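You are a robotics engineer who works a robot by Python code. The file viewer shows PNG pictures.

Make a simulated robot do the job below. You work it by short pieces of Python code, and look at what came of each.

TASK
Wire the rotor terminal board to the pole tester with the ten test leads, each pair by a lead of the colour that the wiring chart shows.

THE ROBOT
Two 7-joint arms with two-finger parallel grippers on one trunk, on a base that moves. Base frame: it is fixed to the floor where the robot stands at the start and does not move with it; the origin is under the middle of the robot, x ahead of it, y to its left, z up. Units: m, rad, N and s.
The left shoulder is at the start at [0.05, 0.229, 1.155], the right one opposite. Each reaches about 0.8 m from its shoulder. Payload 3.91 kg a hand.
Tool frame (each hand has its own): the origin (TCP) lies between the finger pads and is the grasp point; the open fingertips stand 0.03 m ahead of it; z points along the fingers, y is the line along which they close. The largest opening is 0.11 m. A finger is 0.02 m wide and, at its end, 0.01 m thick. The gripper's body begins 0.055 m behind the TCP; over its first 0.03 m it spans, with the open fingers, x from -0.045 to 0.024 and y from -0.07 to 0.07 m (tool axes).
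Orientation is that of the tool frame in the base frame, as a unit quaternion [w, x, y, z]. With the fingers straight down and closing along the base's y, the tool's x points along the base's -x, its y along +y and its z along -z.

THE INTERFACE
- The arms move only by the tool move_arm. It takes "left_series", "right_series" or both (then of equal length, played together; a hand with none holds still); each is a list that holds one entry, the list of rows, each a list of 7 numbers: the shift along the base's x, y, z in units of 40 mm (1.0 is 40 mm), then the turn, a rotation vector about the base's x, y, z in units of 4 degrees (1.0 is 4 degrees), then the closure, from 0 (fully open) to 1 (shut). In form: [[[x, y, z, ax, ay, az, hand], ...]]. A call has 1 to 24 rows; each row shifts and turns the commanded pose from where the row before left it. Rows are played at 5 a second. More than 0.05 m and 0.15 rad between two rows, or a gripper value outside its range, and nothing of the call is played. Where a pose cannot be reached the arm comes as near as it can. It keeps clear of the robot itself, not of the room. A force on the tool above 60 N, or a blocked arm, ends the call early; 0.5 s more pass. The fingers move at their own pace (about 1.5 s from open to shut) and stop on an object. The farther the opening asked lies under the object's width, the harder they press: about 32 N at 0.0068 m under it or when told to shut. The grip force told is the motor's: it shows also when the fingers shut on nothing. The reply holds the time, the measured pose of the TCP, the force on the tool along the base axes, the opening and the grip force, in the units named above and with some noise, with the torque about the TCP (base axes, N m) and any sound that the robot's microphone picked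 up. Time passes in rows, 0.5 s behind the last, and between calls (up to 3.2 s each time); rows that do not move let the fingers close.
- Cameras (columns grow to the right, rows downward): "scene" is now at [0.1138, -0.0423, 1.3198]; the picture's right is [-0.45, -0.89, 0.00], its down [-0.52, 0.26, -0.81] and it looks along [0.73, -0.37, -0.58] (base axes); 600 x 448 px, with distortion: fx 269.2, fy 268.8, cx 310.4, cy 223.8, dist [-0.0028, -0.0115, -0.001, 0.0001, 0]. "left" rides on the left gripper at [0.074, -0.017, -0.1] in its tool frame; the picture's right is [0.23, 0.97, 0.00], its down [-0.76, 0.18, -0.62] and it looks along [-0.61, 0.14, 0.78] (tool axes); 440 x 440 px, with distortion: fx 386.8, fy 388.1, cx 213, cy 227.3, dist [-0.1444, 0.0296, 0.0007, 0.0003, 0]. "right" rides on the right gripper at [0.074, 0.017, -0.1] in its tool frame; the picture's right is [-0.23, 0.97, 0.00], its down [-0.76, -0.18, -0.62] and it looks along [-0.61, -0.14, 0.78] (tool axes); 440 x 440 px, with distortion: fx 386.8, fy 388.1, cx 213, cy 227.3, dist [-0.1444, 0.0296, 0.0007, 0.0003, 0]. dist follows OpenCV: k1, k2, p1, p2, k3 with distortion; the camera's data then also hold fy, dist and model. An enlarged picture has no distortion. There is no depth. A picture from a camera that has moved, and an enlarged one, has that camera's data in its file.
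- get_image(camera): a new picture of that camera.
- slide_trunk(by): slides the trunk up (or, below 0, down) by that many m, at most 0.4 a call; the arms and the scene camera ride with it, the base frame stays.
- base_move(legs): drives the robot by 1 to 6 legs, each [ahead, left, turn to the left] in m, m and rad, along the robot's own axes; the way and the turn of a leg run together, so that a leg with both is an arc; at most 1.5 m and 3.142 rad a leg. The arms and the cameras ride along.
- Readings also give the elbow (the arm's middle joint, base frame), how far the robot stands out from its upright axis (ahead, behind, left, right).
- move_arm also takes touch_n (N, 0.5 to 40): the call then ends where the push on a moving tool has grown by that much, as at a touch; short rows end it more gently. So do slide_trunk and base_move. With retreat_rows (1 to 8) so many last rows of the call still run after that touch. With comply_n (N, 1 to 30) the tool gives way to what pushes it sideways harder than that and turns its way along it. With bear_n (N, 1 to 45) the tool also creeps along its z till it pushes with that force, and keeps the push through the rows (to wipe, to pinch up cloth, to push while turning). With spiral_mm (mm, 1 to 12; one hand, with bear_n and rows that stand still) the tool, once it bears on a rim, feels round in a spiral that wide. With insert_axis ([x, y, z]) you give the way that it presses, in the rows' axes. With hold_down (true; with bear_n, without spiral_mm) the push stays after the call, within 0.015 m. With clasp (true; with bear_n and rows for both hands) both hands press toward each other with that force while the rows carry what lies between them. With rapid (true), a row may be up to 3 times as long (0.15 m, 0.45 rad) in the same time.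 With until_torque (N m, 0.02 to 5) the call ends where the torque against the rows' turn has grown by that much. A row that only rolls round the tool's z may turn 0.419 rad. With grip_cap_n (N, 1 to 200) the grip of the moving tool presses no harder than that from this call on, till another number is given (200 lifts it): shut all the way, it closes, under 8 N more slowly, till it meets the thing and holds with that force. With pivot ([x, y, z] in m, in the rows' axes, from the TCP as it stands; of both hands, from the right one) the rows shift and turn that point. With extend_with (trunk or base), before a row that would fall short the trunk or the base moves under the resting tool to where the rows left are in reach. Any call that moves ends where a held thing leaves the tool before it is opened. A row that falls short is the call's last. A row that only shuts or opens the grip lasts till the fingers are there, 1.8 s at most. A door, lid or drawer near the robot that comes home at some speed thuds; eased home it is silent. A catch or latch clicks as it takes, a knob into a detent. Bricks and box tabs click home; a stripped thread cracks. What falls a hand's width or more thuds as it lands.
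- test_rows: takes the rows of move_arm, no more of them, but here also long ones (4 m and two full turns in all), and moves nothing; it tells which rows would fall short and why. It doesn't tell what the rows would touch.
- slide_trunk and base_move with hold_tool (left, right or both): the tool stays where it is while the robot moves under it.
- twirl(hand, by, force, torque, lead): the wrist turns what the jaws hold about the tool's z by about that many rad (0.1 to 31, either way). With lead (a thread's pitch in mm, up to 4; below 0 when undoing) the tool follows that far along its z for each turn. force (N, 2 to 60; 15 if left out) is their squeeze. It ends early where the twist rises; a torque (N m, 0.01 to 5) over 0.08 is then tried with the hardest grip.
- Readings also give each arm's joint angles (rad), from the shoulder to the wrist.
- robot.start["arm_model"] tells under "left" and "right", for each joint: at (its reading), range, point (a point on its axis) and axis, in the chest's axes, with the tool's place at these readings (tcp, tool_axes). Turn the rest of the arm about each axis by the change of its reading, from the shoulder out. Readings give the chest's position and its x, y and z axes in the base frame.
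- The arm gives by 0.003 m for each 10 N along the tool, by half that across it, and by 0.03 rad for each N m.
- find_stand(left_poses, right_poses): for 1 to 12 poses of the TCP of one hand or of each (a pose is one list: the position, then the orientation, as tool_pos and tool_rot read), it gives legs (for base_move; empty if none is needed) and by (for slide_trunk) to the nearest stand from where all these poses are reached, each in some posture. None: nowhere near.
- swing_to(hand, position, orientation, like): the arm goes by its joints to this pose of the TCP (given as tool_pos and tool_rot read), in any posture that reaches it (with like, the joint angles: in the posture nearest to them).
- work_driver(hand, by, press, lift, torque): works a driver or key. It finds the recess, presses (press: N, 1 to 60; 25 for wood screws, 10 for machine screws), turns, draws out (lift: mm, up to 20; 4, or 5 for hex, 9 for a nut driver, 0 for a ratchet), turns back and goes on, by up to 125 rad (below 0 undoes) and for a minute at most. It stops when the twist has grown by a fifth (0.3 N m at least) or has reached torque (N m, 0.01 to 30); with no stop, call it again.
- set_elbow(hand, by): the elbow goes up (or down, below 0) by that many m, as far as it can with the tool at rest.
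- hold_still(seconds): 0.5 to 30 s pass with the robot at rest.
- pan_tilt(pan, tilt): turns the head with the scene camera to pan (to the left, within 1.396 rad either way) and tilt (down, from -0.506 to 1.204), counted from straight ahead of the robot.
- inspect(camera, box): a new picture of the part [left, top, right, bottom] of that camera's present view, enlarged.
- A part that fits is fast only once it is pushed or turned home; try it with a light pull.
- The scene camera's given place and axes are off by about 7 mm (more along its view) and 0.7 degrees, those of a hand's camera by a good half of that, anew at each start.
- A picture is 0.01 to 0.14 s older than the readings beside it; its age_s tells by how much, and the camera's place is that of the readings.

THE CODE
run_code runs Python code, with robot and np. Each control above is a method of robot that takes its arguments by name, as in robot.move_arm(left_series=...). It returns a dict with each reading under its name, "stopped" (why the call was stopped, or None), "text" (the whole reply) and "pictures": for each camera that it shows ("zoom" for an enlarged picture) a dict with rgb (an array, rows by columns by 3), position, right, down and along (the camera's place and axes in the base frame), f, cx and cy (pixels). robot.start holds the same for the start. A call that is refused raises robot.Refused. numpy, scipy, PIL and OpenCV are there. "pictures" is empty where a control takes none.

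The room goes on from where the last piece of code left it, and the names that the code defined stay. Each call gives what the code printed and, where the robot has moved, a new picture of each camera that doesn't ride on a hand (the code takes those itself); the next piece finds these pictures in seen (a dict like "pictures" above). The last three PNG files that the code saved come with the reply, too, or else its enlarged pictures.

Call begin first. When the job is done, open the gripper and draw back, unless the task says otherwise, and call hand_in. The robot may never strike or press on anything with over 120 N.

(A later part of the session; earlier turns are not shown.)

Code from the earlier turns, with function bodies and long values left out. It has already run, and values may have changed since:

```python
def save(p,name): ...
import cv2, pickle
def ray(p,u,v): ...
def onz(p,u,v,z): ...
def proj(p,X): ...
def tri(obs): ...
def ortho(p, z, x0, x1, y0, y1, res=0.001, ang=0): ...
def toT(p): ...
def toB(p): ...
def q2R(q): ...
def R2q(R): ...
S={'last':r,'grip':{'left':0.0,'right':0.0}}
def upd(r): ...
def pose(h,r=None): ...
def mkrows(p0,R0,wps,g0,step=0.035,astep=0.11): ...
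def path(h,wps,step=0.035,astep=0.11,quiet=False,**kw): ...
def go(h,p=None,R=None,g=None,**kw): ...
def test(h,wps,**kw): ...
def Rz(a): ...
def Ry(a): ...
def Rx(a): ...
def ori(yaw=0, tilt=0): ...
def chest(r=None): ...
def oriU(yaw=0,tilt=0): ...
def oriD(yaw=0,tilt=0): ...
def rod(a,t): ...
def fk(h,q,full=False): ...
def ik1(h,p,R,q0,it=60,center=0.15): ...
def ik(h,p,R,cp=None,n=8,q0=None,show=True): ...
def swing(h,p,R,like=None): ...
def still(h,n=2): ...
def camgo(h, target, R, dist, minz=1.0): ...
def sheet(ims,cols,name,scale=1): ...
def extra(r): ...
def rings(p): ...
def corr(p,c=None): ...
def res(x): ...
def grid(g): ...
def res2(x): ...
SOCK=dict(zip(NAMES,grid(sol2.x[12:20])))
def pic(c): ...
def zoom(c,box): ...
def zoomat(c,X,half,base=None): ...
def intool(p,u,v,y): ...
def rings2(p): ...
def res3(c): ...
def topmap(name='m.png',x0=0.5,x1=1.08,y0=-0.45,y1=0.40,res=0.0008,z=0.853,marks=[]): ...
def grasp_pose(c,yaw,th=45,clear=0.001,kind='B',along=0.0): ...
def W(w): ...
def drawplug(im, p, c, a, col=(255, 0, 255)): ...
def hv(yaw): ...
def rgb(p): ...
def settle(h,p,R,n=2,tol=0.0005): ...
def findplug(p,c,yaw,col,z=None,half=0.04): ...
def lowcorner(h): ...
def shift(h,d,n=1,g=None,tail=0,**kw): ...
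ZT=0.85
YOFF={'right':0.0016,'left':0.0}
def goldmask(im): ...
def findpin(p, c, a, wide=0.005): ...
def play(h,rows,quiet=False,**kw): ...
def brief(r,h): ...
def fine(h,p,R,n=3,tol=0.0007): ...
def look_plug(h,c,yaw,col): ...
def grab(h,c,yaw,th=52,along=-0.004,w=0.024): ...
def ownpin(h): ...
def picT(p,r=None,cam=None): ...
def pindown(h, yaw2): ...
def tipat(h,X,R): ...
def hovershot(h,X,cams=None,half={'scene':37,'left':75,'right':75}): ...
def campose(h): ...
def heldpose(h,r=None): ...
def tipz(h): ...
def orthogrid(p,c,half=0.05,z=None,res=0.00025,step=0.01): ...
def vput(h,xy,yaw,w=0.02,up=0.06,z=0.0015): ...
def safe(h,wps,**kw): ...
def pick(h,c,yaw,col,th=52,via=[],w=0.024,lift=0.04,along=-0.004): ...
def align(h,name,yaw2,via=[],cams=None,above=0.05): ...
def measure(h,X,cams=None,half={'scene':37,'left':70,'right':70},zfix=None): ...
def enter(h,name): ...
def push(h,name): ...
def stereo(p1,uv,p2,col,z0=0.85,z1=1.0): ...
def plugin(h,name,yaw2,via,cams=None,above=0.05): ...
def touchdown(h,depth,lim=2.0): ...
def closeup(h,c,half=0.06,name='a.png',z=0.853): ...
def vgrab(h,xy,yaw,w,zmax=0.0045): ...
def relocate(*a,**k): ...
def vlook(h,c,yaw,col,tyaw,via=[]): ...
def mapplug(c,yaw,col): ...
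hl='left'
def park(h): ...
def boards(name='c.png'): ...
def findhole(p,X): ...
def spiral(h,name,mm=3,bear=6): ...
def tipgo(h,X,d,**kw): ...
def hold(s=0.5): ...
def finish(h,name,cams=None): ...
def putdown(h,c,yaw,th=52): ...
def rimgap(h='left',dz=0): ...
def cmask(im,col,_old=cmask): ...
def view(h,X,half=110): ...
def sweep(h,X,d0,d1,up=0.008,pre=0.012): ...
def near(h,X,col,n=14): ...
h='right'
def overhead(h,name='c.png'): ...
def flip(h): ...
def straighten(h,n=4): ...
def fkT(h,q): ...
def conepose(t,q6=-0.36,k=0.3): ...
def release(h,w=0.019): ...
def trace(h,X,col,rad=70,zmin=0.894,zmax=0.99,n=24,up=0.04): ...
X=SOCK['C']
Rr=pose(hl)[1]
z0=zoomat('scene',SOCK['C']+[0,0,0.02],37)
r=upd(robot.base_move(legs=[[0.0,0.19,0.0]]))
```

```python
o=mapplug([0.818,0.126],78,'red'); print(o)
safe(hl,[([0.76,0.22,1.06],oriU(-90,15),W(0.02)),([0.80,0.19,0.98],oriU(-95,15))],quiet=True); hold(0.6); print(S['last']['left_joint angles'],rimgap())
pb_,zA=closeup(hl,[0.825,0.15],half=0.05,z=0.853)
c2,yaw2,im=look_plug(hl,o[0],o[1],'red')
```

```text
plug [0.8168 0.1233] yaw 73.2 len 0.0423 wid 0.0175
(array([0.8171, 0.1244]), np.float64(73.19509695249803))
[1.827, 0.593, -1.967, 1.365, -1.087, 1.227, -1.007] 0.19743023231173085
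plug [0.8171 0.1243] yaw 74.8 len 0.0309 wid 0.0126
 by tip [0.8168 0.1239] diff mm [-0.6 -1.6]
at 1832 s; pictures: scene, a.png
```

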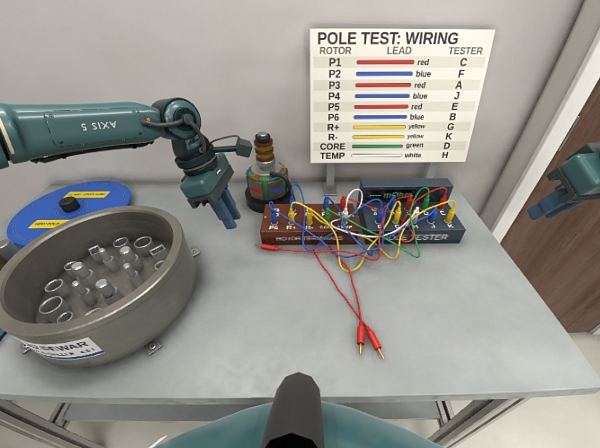

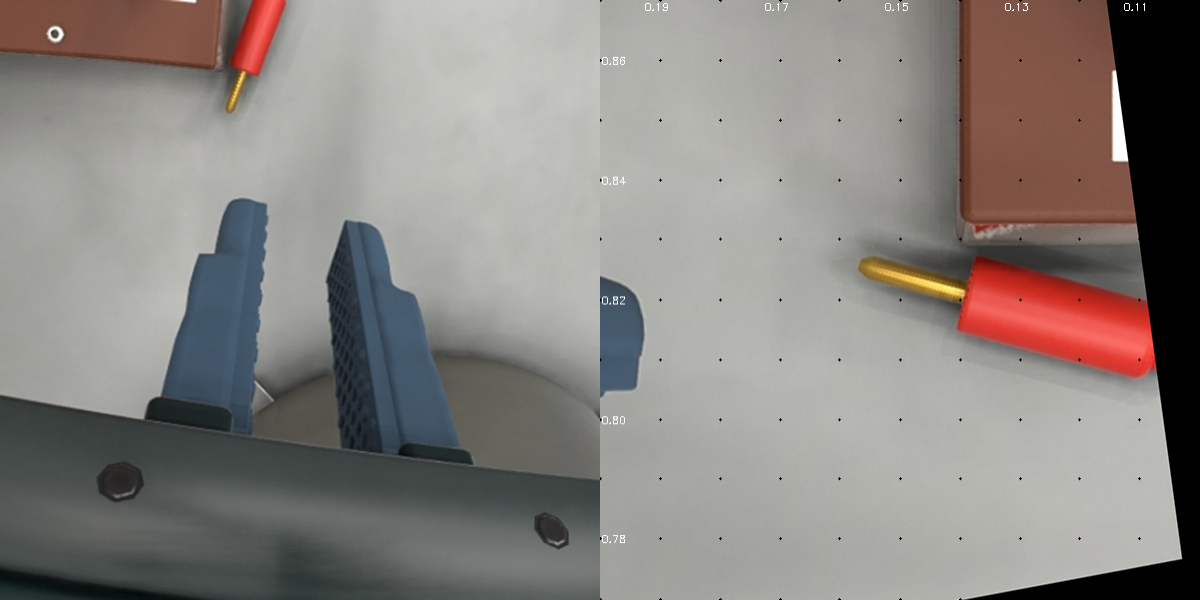

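```python
R=oriU(-102,10); T_=np.array([0.8255,0.1575,ZT+0.002]); p=T_-0.03*R[:,2]-R[:,1]*YOFF[hl]
safe(hl,[(p+[0,0.012,0.06],R,W(0.014)),(p+[0,0.008,0.018],R)],quiet=True,step=0.015,touch_n=5); hold(0.5); fine(hl,p+[0,0,0.012],R,tol=0.001); z0=zoom(hl,[130,90,350,310])
touchdown(hl,0.015); print('corner',lowcorner(hl)-ZT)
if lowcorner(hl)<ZT+0.003:
    shift(hl,[0,0,0],g=1.0,tail=2,quiet=True); r=hold(0.5); brief(r,hl)
sheet([z0,zoom(hl,[130,90,350,310])],2,'a.png')
```

```text
touch: corner z 0.8495 F [-1.8  0.2  2.7]
corner -0.0005126479947739071
left t 1846.4 p [0.8287 0.1615 0.8828] z [-0.042 -0.175 -0.984] y [-0.977  0.211  0.004] F [0.1 0.  3.4] w 0.0023 gf 32.2
at 1846 s; pictures: scene, a.png
```

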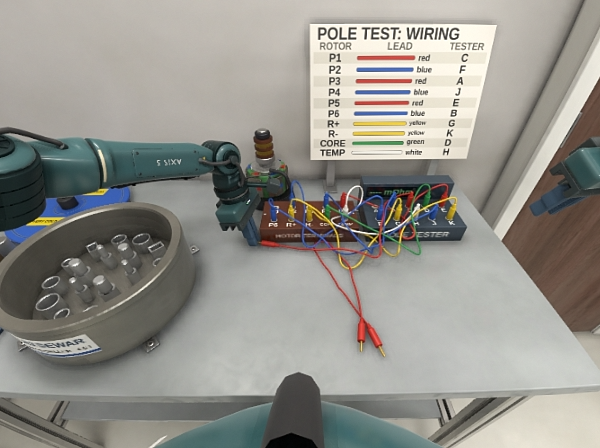

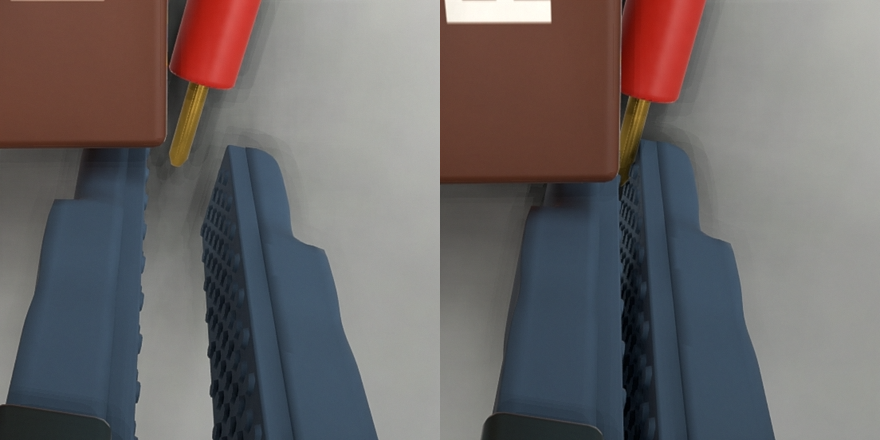

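```python
P,Rr=pose(hl)
r=safe(hl,[(P+[-0.004,0.002,0.006],Rr),(P+[-0.05,0.0,0.012],Rr)],quiet=True,step=0.006,touch_n=5); print(r['stopped'])
R2_=oriU(-80,10); P2_=np.array([0.695,0.128,P[2]+0.002])
r=safe(hl,[(P2_+[0,0,0.012],R2_)],quiet=True,step=0.012); hold(0.5); go(hl,P2_,R2_,step=0.003,touch_n=4,quiet=True); print(rimgap())
shift(hl,[0,0,0],g=W(0.016),tail=2,quiet=True); hold(1.0); shift(hl,[0,0,0.07],n=3)
safe(hl,[([0.69,0.22,1.08],oriU(-70,20)),([0.68,0.30,1.16],oriU(-60,30))],quiet=True); hold(1.5); topmap(x0=0.5,x1=1.0,y0=-0.3,y1=0.3,res=0.0007)
```

```text
None
0.14160946943614522
left t 1856.3 p [0.6953 0.1282 0.9557] z [ 0.033 -0.17  -0.985] y [-0.984 -0.178 -0.002] F [-1.  -0.1 -0.3] w 0.0165 gf 0.0
at 1860 s; pictures: scene, m.png
```

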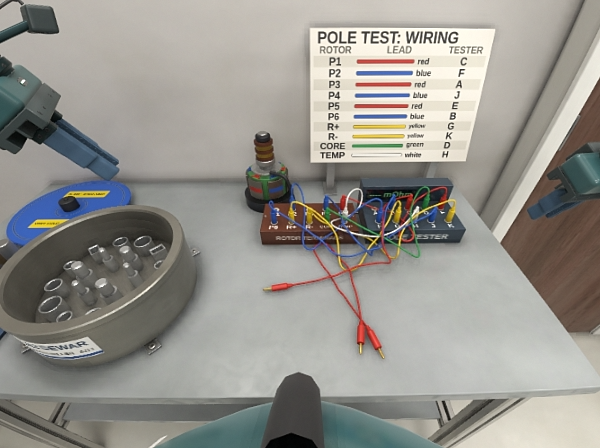

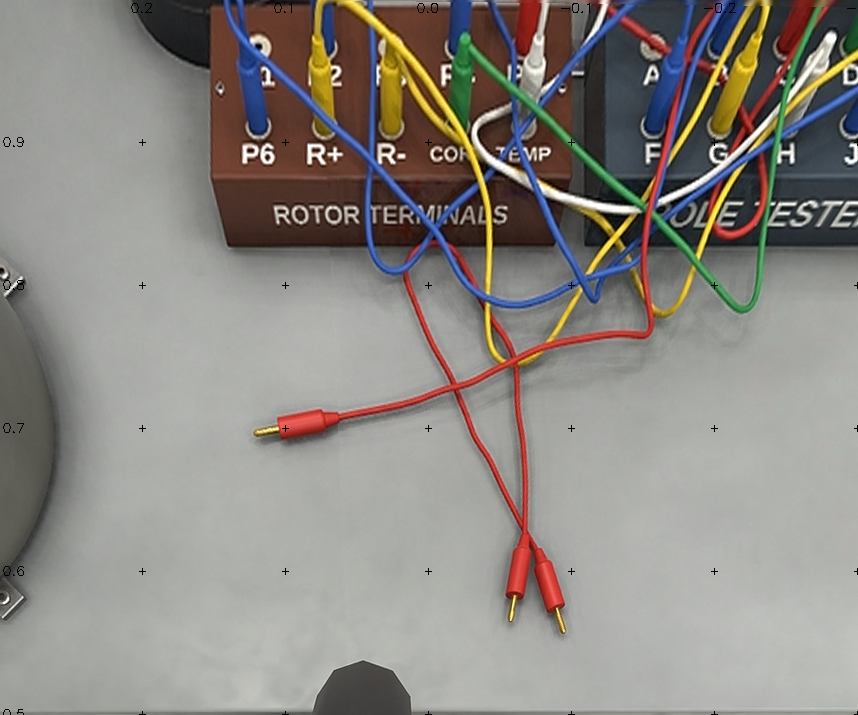

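```python
c,yaw=mapplug([0.70,0.088],101,'red')
pa,Ra=grasp_pose(c,yaw,52); X=SOCK['P1']
for y2 in (-10,22):
    R1=pindown(h,y2); ik(h,tipat(h,X,R1),R1)
R1=pindown(h,-10)
via=[([0.68,-0.2,1.04],oriU(165,-15)),([0.68,-0.02,1.02],oriU(125,20))]
t=test(h,via+[(pa+[0,0,0.06],Ra),(pa,Ra),(pa+[0,0,0.06],Ra),([0.73,0.07,0.97],oriU(135,10)),(tipat(h,X+[-0.12,-0.02,0.07],R1),R1),(tipat(h,X+[0,0,0.07],R1),R1),(tipat(h,X-[0,0,0.02],R1),R1)],step=0.2,astep=0.5); print(t['text'])
```

```text
plug [0.7013 0.0865] yaw 100.9 len 0.0385 wid 0.0156
   right [ 1.42 -0.24 -1.46  0.76  0.74 -1.32  1.25] margin 0.16 elbow [ 0.59 -0.11  1.11] cur
   right [ 1.57 -0.25 -1.81  0.76 -2.05  1.19 -1.8 ] margin 0.15 elbow [ 0.6  -0.1   1.15] 
   right [ 1.36  0.01 -1.38  1.04  0.89 -1.09  0.7 ] margin 0.41 elbow [ 0.61 -0.18  1.09] cur
   right [ 1.59  0.01 -1.79  1.04 -1.93  0.89 -2.3 ] margin 0.41 elbow [ 0.61 -0.18  1.15] 
every row is in reach
at 1860 s; pictures: scene, 3024_zoom.png
```

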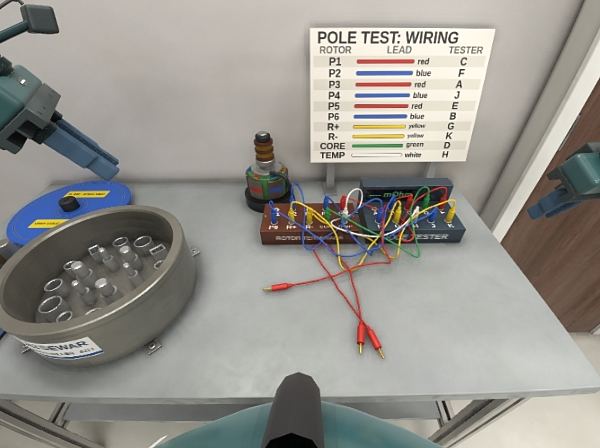

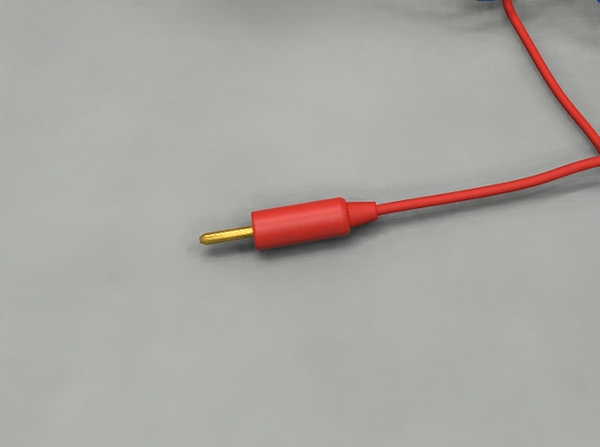

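```python
ims=pick(h,c,yaw,'red',along=-0.005,via=via); sheet(ims,2,'b.png'); print(S['last']['right_joint angles'])
R=pindown(h,-10)
r=safe(h,[([0.73,0.07,0.96],oriU(135,10)),(tipat(h,X+[-0.13,-0.015,0.07],R),R)],quiet=True,step=0.02,astep=0.09); r=hold(0.6); print(S['last']['right_joint angles'],toT(r['right_force']).round(1))
sheet([cv2.resize(rgb(pic(h)),(448,448)),zoom('scene',[240,160,480,340])],2,'a.png')
```

```text
plug [0.7018 0.0882] yaw 101.1 len 0.0373 wid 0.0127
 by tip [0.7017 0.0888] diff mm [ 0.2 -0.6]
touch: corner z 0.8502 F [ 1.5 -0.2  3.3]
right t 1877.2 p [0.706  0.0688 0.8773] z [-0.152  0.772 -0.618] y [0.981 0.193 0.   ] F [-1.8 -1.2  2.5] w 0.0117 gf 32.2 
held (array([-0.0035,  0.0004,  0.0296]), array([0.6165, 0.    , 0.7873])) tip px [122.1  64. ] [-0.131 -0.991] corner ahead 0.0087
right t 1878.4 p [0.7061 0.0661 0.9152] z [-0.15   0.771 -0.619] y [0.981 0.192 0.001] F [ 0.9  0.1 -0.6] w 0.0117 gf 31.8 
own tip px (array([122.,  64.]), array([-0.133, -0.991]), np.float64(0.0138)) pred [122.1  64. ]
[1.328, 0.496, -1.621, 1.543, 2.143, -0.796, 2.054]
[2.009, -0.093, -1.998, 1.522, 1.37, -1.269, 1.838] [ 0.4 -1.   0. ]
at 1885 s; pictures: scene, b.png, a.png
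```

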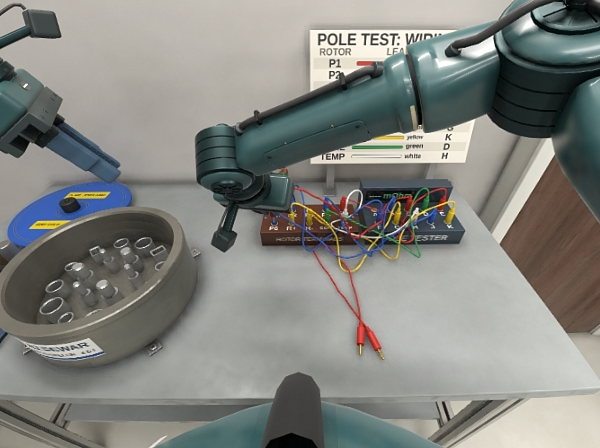

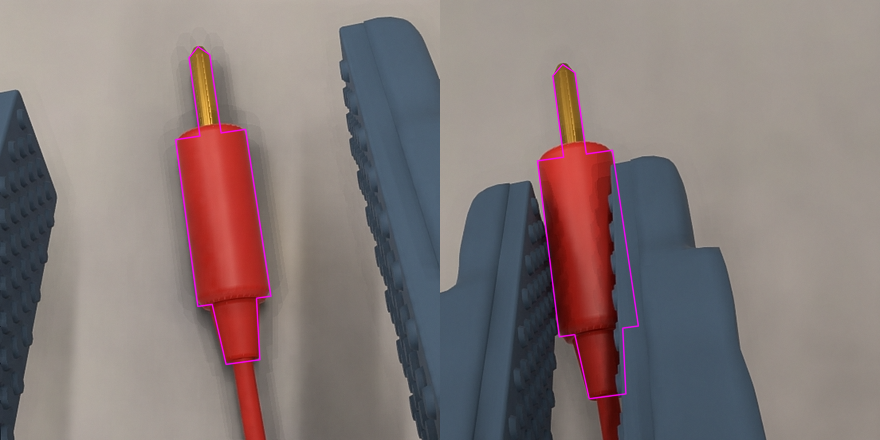

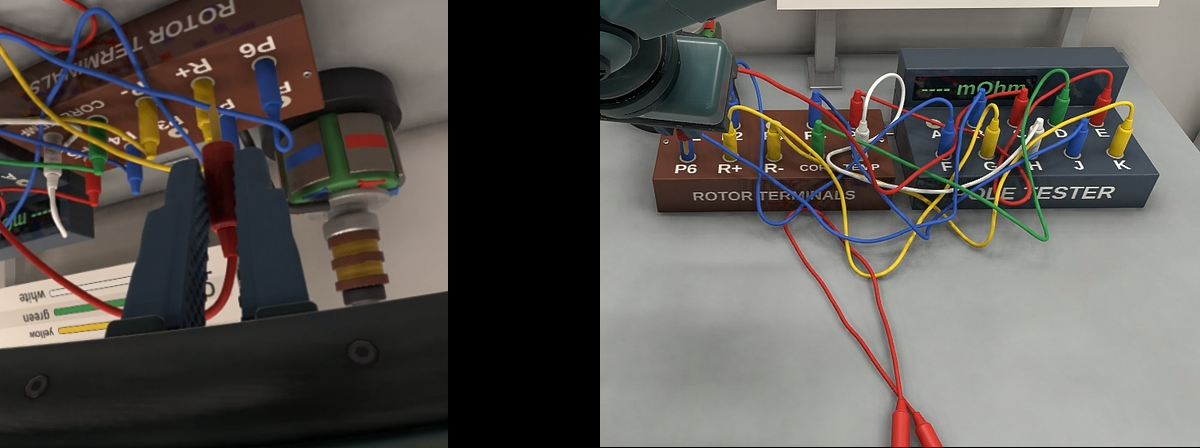

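```python
r=safe(h,[(tipat(h,X+[-0.07,-0.016,0.074],R),R),(tipat(h,X+[-0.02,-0.014,0.072],R),R),(tipat(h,X+[0.0,-0.004,0.055],R),R)],quiet=True,step=0.008,touch_n=4); print(r['stopped']); r=hold(0.6); print(((tipz(h)-X)*1000).round(1),toT(r['right_force']).round(1),r['right_joint angles']); z0=zoom('scene',[240,160,480,340])
if (tipz(h)-X)[0]>-0.005:
    r=safe(h,[(tipat(h,X+[0,0,0.014],R),R)],quiet=True,step=0.008,touch_n=5); r=hold(0.6); print(((tipz(h)-X)*1000).round(1),toT(r['right_force']).round(1))
view(h,X,130); sheet([z0,zoom('scene',[240,160,480,340])],2,'b.png')
```

```text
None
[-0.9 -2.  55.3] [ 0.5 -0.7 -0.5] [1.766, -0.269, -2.018, 0.798, 1.4, -1.147, 1.354]
[-2.5 -0.7 16.1] [-0.1 -1.  -0.3]
at 1894 s; pictures: scene, a.png, b.png
```

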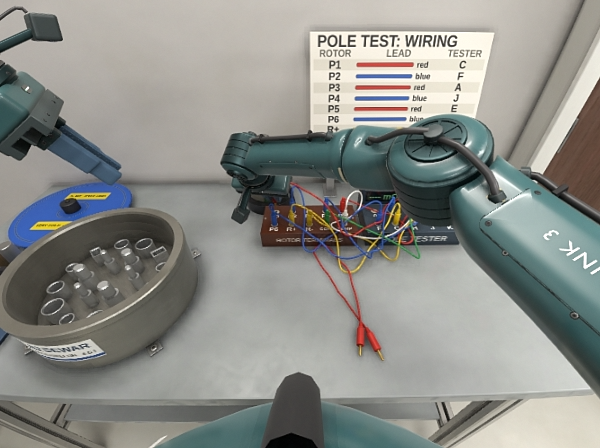

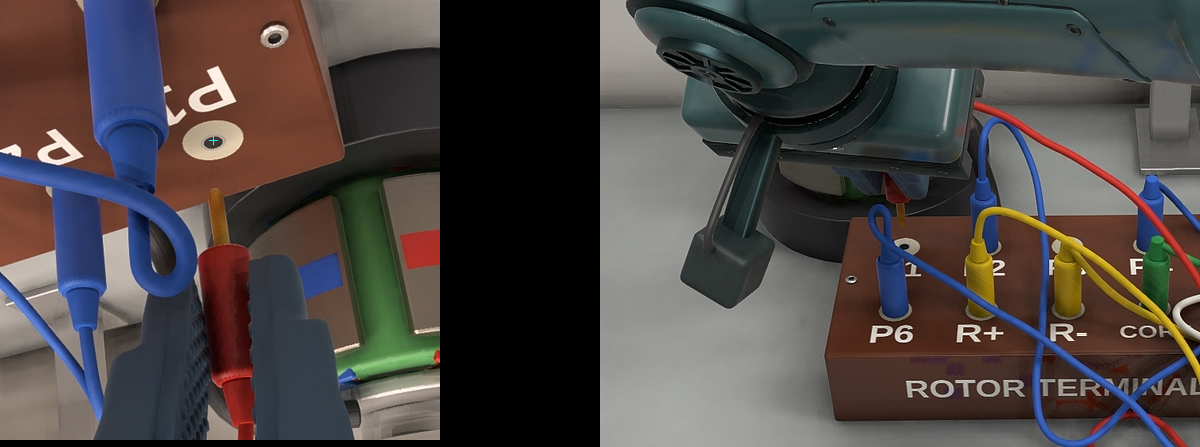

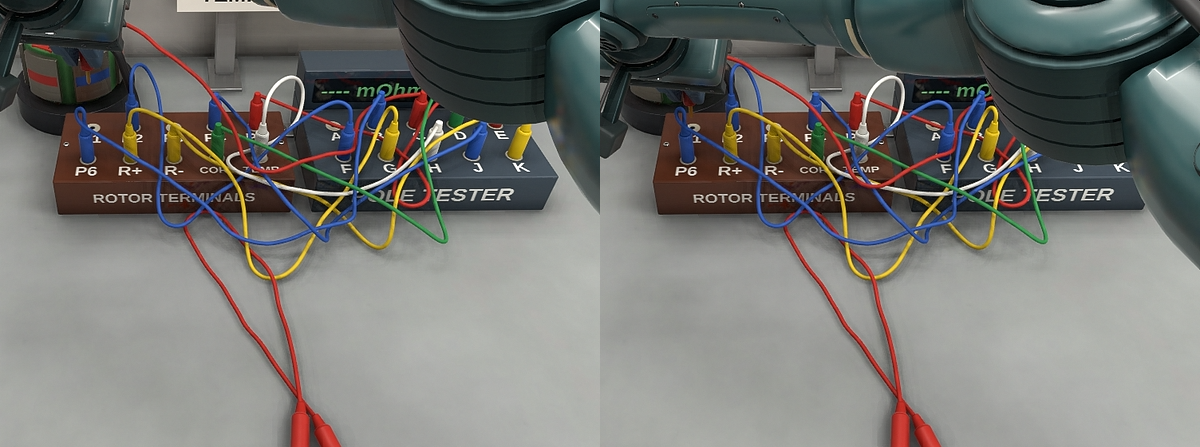

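```python
tipgo(h,X,[0,0,0.008]); hold(0.6); ok=finish(h,'P1')
```

```text
right hole err [0.3 0.2] tip err [-0.1 -0.4] angle -0.6
   scene unused
  tip - socket mm: model [1.1 0.5 7.3] seen [0.2 0.4 7.2]
 enter: tip mm [ 1.1 -0.4 -6.3] F [-0.2  0.5  3.5] 
 push [  1.3  -0.4 -12.4] [-2.2 -0.3  5.8]
 push [  1.1  -1.9 -12.4] [-2.8 -1.9  8.2]
 push [  1.3  -0.4 -15.3] [-3.7 -0.7 12.9]
 push [  1.1  -0.4 -16.2] [-3.1 -1.4 12.2]
 push [  0.5  -0.7 -19.1] [-2.6 -1.3 14.1] heard: snap
SEATED
at 1905 s; pictures: scene, a.png
```

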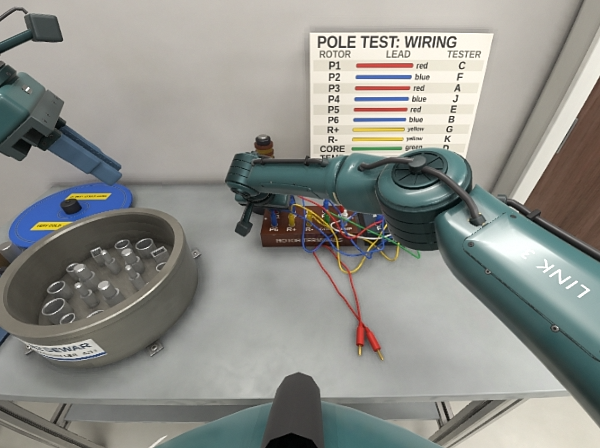

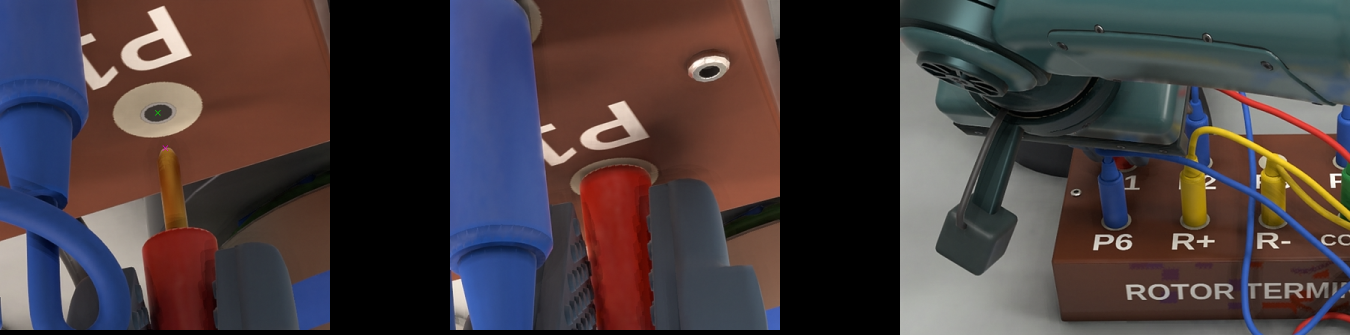

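```python
release(h)
Rr=pose(h)[1]
safe(h,[([0.78,0.06,1.08],Rr),([0.70,-0.36,1.06],oriU(-172,-25))],quiet=True); hold(1.0); print(S['last']['right_joint angles'])
sheet([zoom('scene',[250,175,355,255]),zoom('scene',[345,175,450,255])],2,'c.png'); topmap(x0=0.5,x1=1.0,y0=-0.3,y1=0.3,res=0.0006)
```

```text
F before opening [-0.2 -1.5  7.7]
[2.103, 1.445, -1.906, 1.977, 1.545, -1.319, 0.396]
at 1918 s; pictures: scene, c.png, m.png
```

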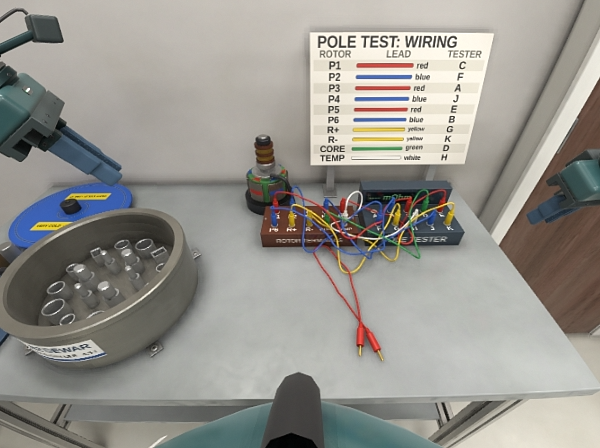

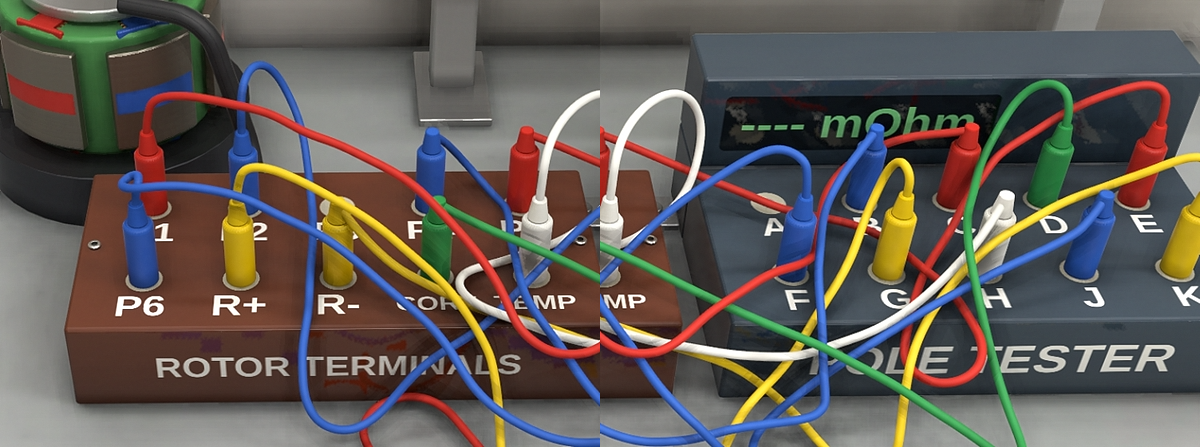

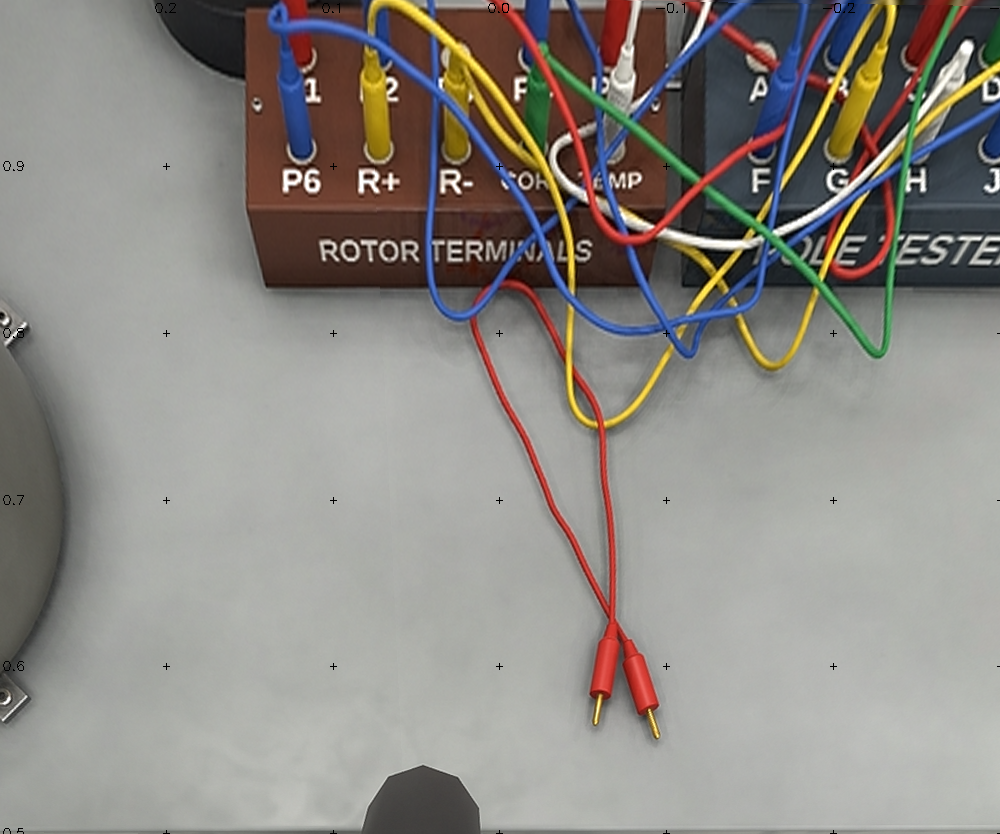

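```python
safe(h,[([0.64,-0.16,1.03],oriU(175,-8),W(0.013)),([0.585,-0.06,0.96],oriU(172,0))],quiet=True); hold(0.6); print(S['last']['right_joint angles'])
pb_,zA=closeup(h,[0.59,-0.07],half=0.05,z=0.856)
```

```text
[1.918, 0.553, -1.96, 2.204, 1.693, -1.236, 1.71]
at 1921 s; pictures: scene, a.png
```

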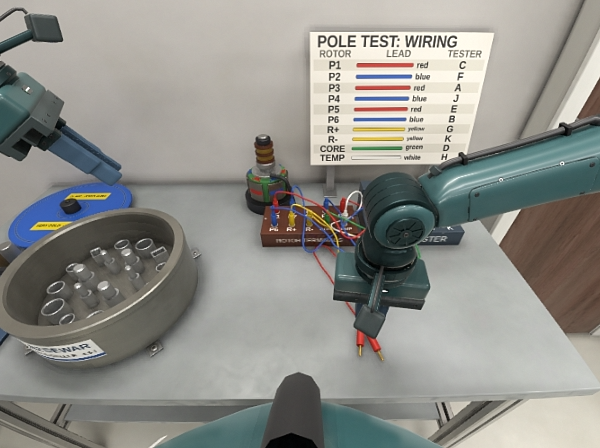

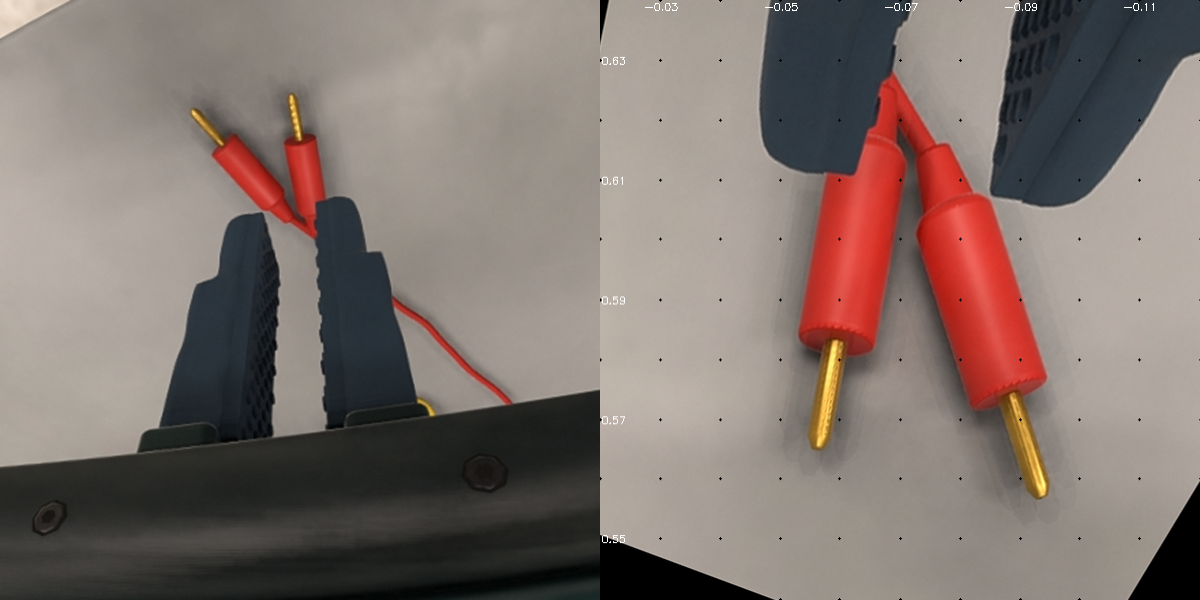

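```python
relocate(h,[0.5708,-0.0572],170,0.013,[0.665,-0.198],295,lift=0.04,mid=[([0.595,-0.135,ZT+0.07],oriU(232,0))],wopen=0.016)
print(S['last']['right_joint angles'])
safe(h,[([0.68,-0.36,1.05],oriU(270,5))],quiet=True); hold(1.5); topmap(x0=0.5,x1=0.9,y0=-0.3,y1=0.15,res=0.0005)
```

```text
touch: corner z 0.8492 F [-2.2 -0.7  3.2]
right t 1932.4 p [ 0.5736 -0.0557  0.8798] z [ 0.  0. -1.] y [0.173 0.985 0.   ] F [0.2 0.9 3.4] w 0.0025 gf 32.3 
right t 1942.6 p [ 0.663  -0.1987  0.9442] z [-0.007 -0.002 -1.   ] y [-0.908 -0.419  0.007] F [0.4 0.4 0.1] w 0.0156 gf 0.0 
[1.941, 0.899, -2.101, 1.997, 1.693, -1.271, -0.991]
at 1946 s; pictures: scene, m.png
```

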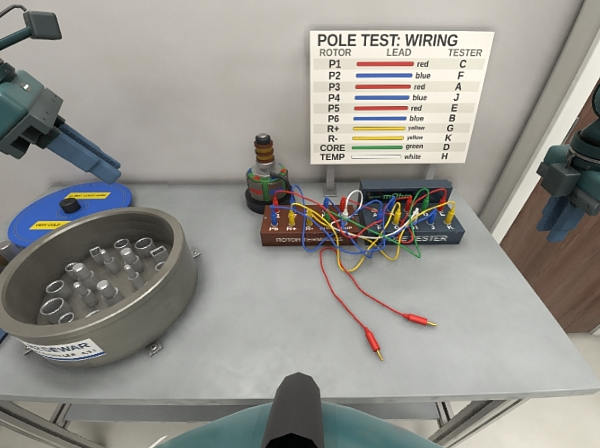

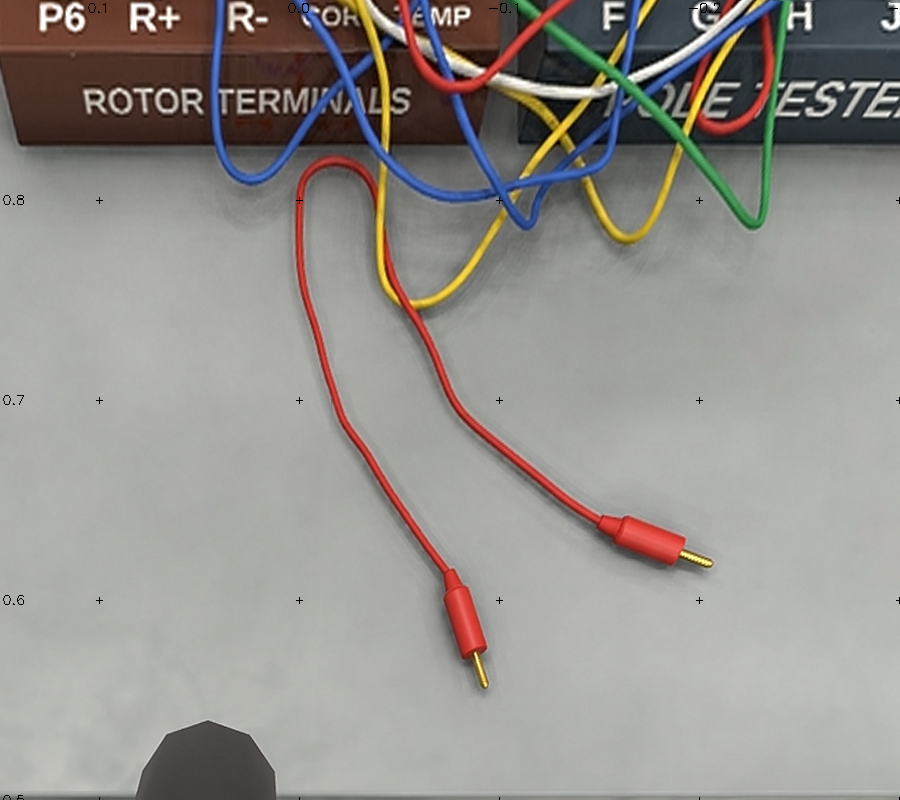

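```python
c,yaw=mapplug([0.629,-0.176],-110,'red')
pa,Ra=grasp_pose(c,yaw,52); X=SOCK['A']; ik(h,pa,Ra); ik(h,pa+[0,0,0.08],Ra); ik(hl,pa,Ra)
R1=pindown(h,-10)
via=[([0.64,-0.25,1.0],oriU(255,25))]
t=test(h,via+[(pa+[0,0,0.08],Ra),(pa,Ra),(pa+[0,0,0.04],Ra),([0.68,-0.18,0.97],oriU(220,10)),(tipat(h,X+[-0.12,0,0.07],R1),R1),(tipat(h,X+[0,0,0.07],R1),R1),(tipat(h,X-[0,0,0.02],R1),R1)],step=0.2,astep=0.5); print(t['text'])
```

```text
plug [ 0.6287 -0.1714] yaw -110.4 len 0.0392 wid 0.0154
   right [ 1.64  0.22 -2.21  1.59  1.73 -1.85  0.09] margin 0.15 elbow [ 0.61 -0.25  1.17] cur
   right [ 1.88  0.22 -2.23  1.7   1.9  -1.88  0.06] margin 0.13 elbow [ 0.6  -0.25  1.24] cur
   left [ 1.08  0.08 -1.46  1.36 -1.38  0.87 -0.93] margin 0.48 elbow [0.58 0.26 1.01] cur
   left [ 0.97  0.06 -1.31  1.36  1.62 -0.99  2.23] margin 0.46 elbow [0.56 0.26 0.99] 
   left [ 0.67 -0.11 -0.86  1.36  1.2  -1.34  2.17] margin 0.29 elbow [0.5  0.21 0.92] 
   left [ 1.79 -0.23 -2.47  1.36 -2.51 -0.54  1.04] margin 0.09 elbow [0.6  0.18 1.21] 
every row is in reach
at 1946 s; pictures: scene, 3165_zoom.png
```

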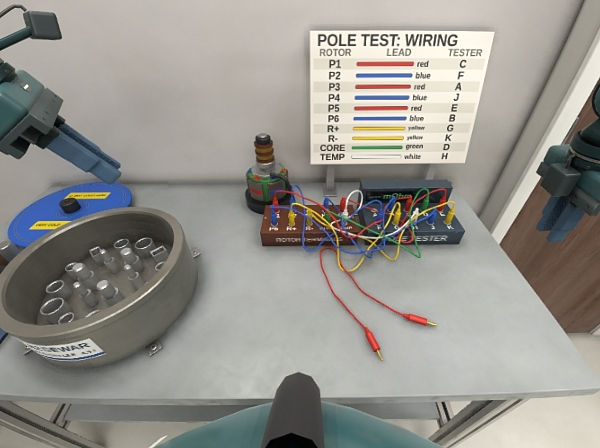

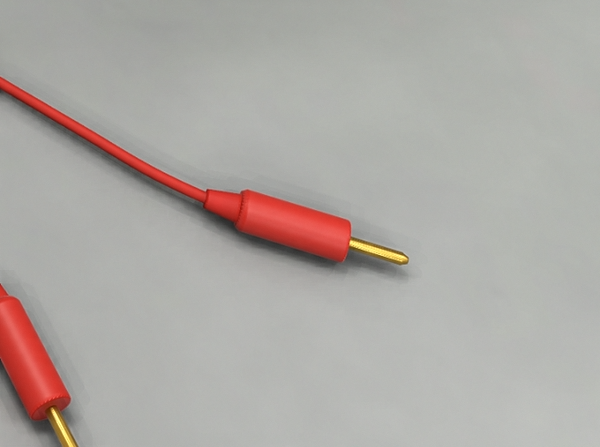

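```python
ims=pick(h,c,yaw,'red',along=-0.005,via=via); sheet(ims,2,'b.png'); print(S['last']['right_joint angles'])
R=pindown(h,-10)
r=safe(h,[([0.68,-0.17,0.96],oriU(220,10)),(tipat(h,X+[-0.12,0.0,0.08],R),R)],quiet=True,step=0.015,astep=0.09); r=hold(0.6); print(S['last']['right_joint angles'],toT(r['right_force']).round(1))
sheet([cv2.resize(rgb(pic(h)),(448,448)),zoom('scene',[240,160,480,340])],2,'a.png')
```

```text
plug [ 0.628  -0.1707] yaw -111.1 len 0.0373 wid 0.0127
 by tip [ 0.6277 -0.1713] diff mm [0.1 0.5]
touch: corner z 0.8501 F [-0.2  0.   3.7]
right t 1958.3 p [ 0.6365 -0.1514  0.8767] z [-0.278 -0.74  -0.613] y [-0.935  0.354 -0.003] F [-1.2  1.   3.2] w 0.0119 gf 31.8 
held (array([-0.0026,  0.0004,  0.0303]), array([0.6142, 0.    , 0.7892])) tip px [121.4  58. ] [-0.133 -0.991] corner ahead 0.0075
right t 1959.5 p [ 0.6371 -0.1522  0.9144] z [-0.277 -0.738 -0.615] y [-0.935  0.355 -0.005] F [ 0.7 -0.3 -0.1] w 0.0119 gf 32.0 
own tip px (array([121.2,  58.1]), array([-0.135, -0.991]), np.float64(0.0137)) pred [121.4  58. ]
[1.766, 0.192, -2.241, 1.628, 1.838, -1.845, 0.079]
[2.056, 0.667, -2.058, 1.998, 1.157, -1.206, 1.597] [-1.6 -0.5 -0.5]
at 1966 s; pictures: scene, b.png, a.png
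```

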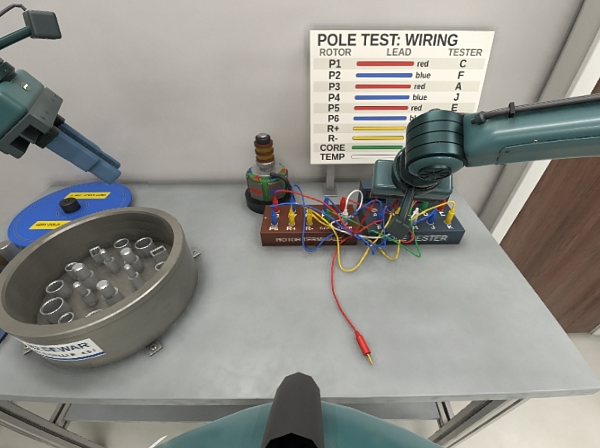

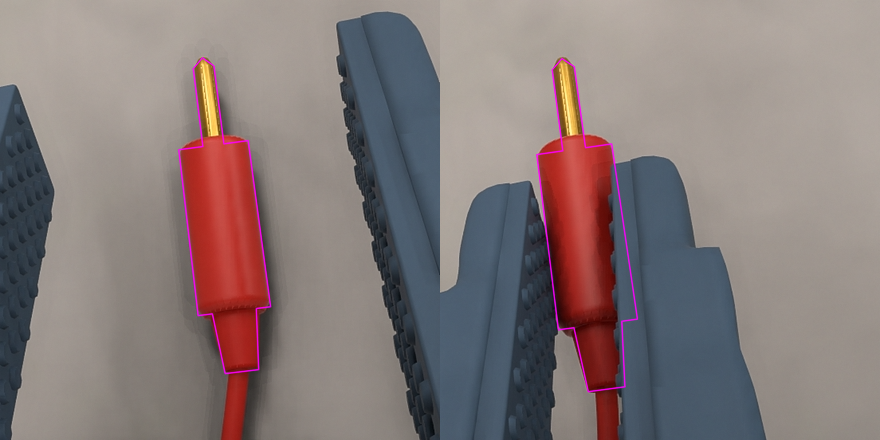

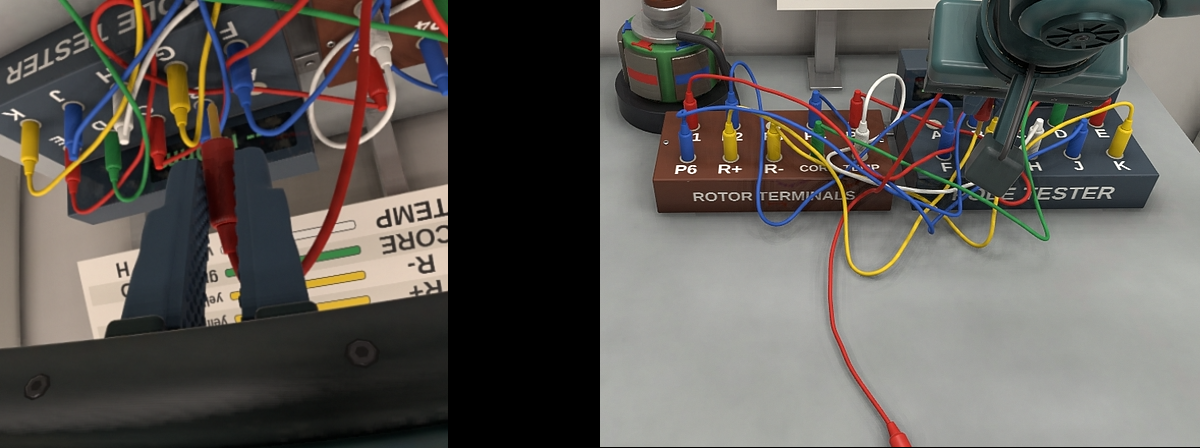

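```python
safe(h,[(tipat(h,X+[-0.10,0.02,0.08],R),R)],quiet=True,step=0.015); hold(0.6); zA=zoomat(h,X+[0,0,0.02],100)
safe(h,[(tipat(h,X+[-0.10,-0.02,0.085],R),R)],quiet=True,step=0.015); hold(0.6)
for col in ('red','blue'):
    t=trace(h,X,col,rad=110,n=24,up=0.02,zmax=0.99); t=t[(np.abs(t[:,1])<45)&(t[:,0]<24)&(t[:,0]>-60)]; print(col); print(t)
sheet([zA,zoomat(h,X+[0,0,0.02],100),zoomat('scene',X+[0,0,0.02],37)],3,'a.png',0.8)
```

```text
red
[[-18.  28.  24.]
 [-21.  24.  24.]
 [-25.  20.  25.]
 [-23.  16.  21.]
 [-36.  10.  28.]
 [-33. -20.  16.]
 [-55. -12.  34.]
 [-41. -21.  21.]]
blue
[[ -6. -40.  37.]
 [-19.  10.  44.]
 [-36.  10.  56.]
 [-21.  10.  45.]
 [-40.   7.  58.]
 [-52.  11.  67.]
 [-34.  18.  52.]
 [-44.  21.  60.]
 [-26. -32.  44.]
 [-25. -24.  40.]
 [-30. -21.  42.]
 [-46.  37.  50.]
 [-38. -17.  42.]
 [-38. -16.  40.]
 [  9. -20.   2.]
 [  5. -19.   3.]
 [-45. -12.  39.]
 [ -9. -14.   4.]
 [-59.   3.  43.]
 [-53.  -8.  34.]
 [-57.  -7.  32.]]
at 1972 s; pictures: scene, a.png
```

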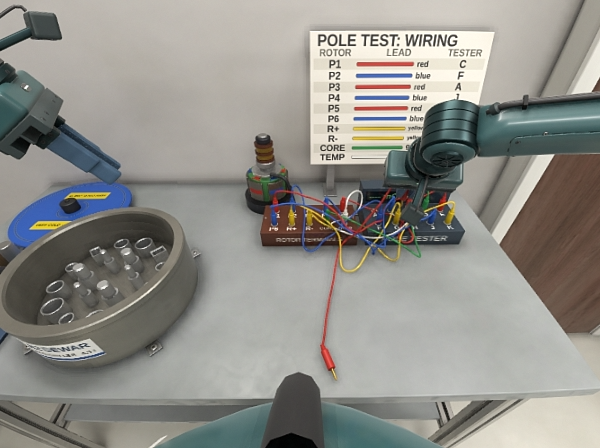

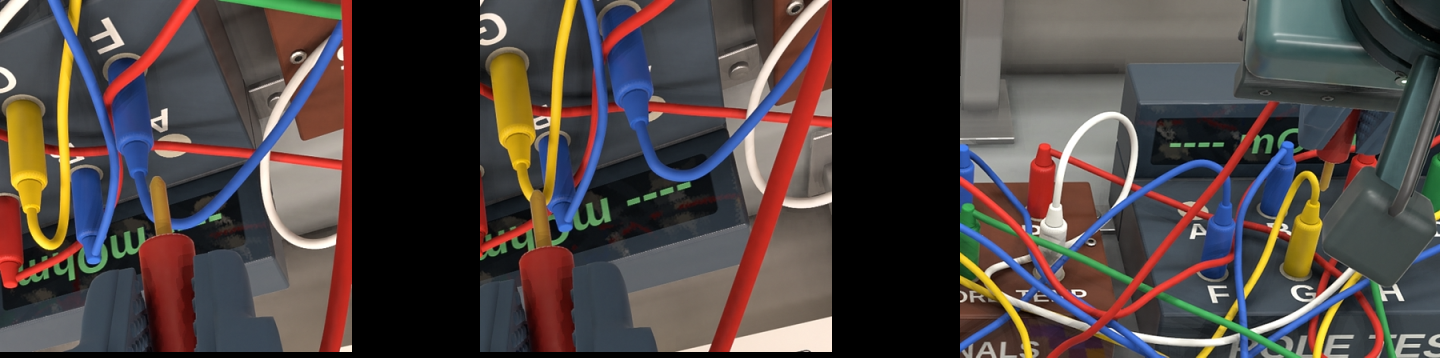

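```python
R=pindown(h,-12)
r=safe(h,[(tipat(h,X+[-0.07,0.012,0.08],R),R),(tipat(h,X+[-0.025,0.006,0.078],R),R),(tipat(h,X+[0.0,0.0,0.06],R),R)],quiet=True,step=0.008,touch_n=4); print(r['stopped']); r=hold(0.6); print(((tipz(h)-X)*1000).round(1),toT(r['right_force']).round(1))
if (tipz(h)-X)[0]>-0.005:
    r=safe(h,[(tipat(h,X+[0,0,0.012],R),R)],quiet=True,step=0.008,touch_n=5); r=hold(0.6); print(((tipz(h)-X)*1000).round(1),toT(r['right_force']).round(1))
view(h,X,120)
```

```text
None
[-0.4  3.2 60.8] [-0.3 -0.3  0.2]
[ 0.5 -0.6 10.1] [-0.9 -0.9 -0.2]
at 1981 s; pictures: scene, a.png
```

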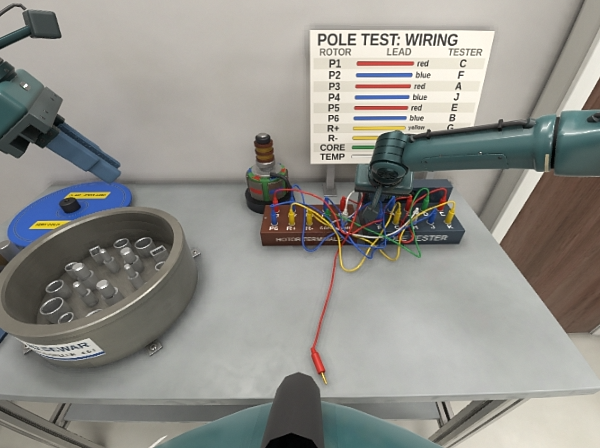

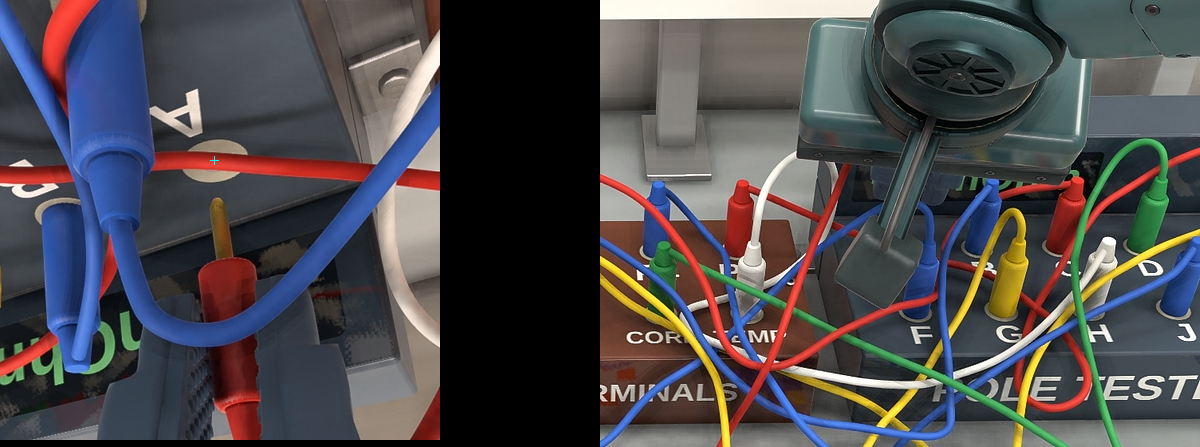

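```python
tipgo(h,X,[0,0,0.007]); hold(0.8); e,ims,used=measure(h,X,(h,)); sheet(ims,1,'b.png',1.3)
t=tipz(h)-X; S['e']=t
if np.linalg.norm(t[:2])>0.0008: shift(h,[-t[0],-t[1],0],quiet=True); hold(0.8); S['e']=tipz(h)-X
print((S['e']*1000).round(1))
inn=enter(h,'A'); view(h,X,100)
```

```text
right unused
  tip - socket mm: model [-0.4  0.4  7.4] seen [-0.4  0.4  7.4]
[-0.4  0.4  7.4]
 enter: tip mm [ 1.4  1.6 -6.3] F [2.1 0.1 4. ]
at 1985 s; pictures: scene, b.png, a.png
```

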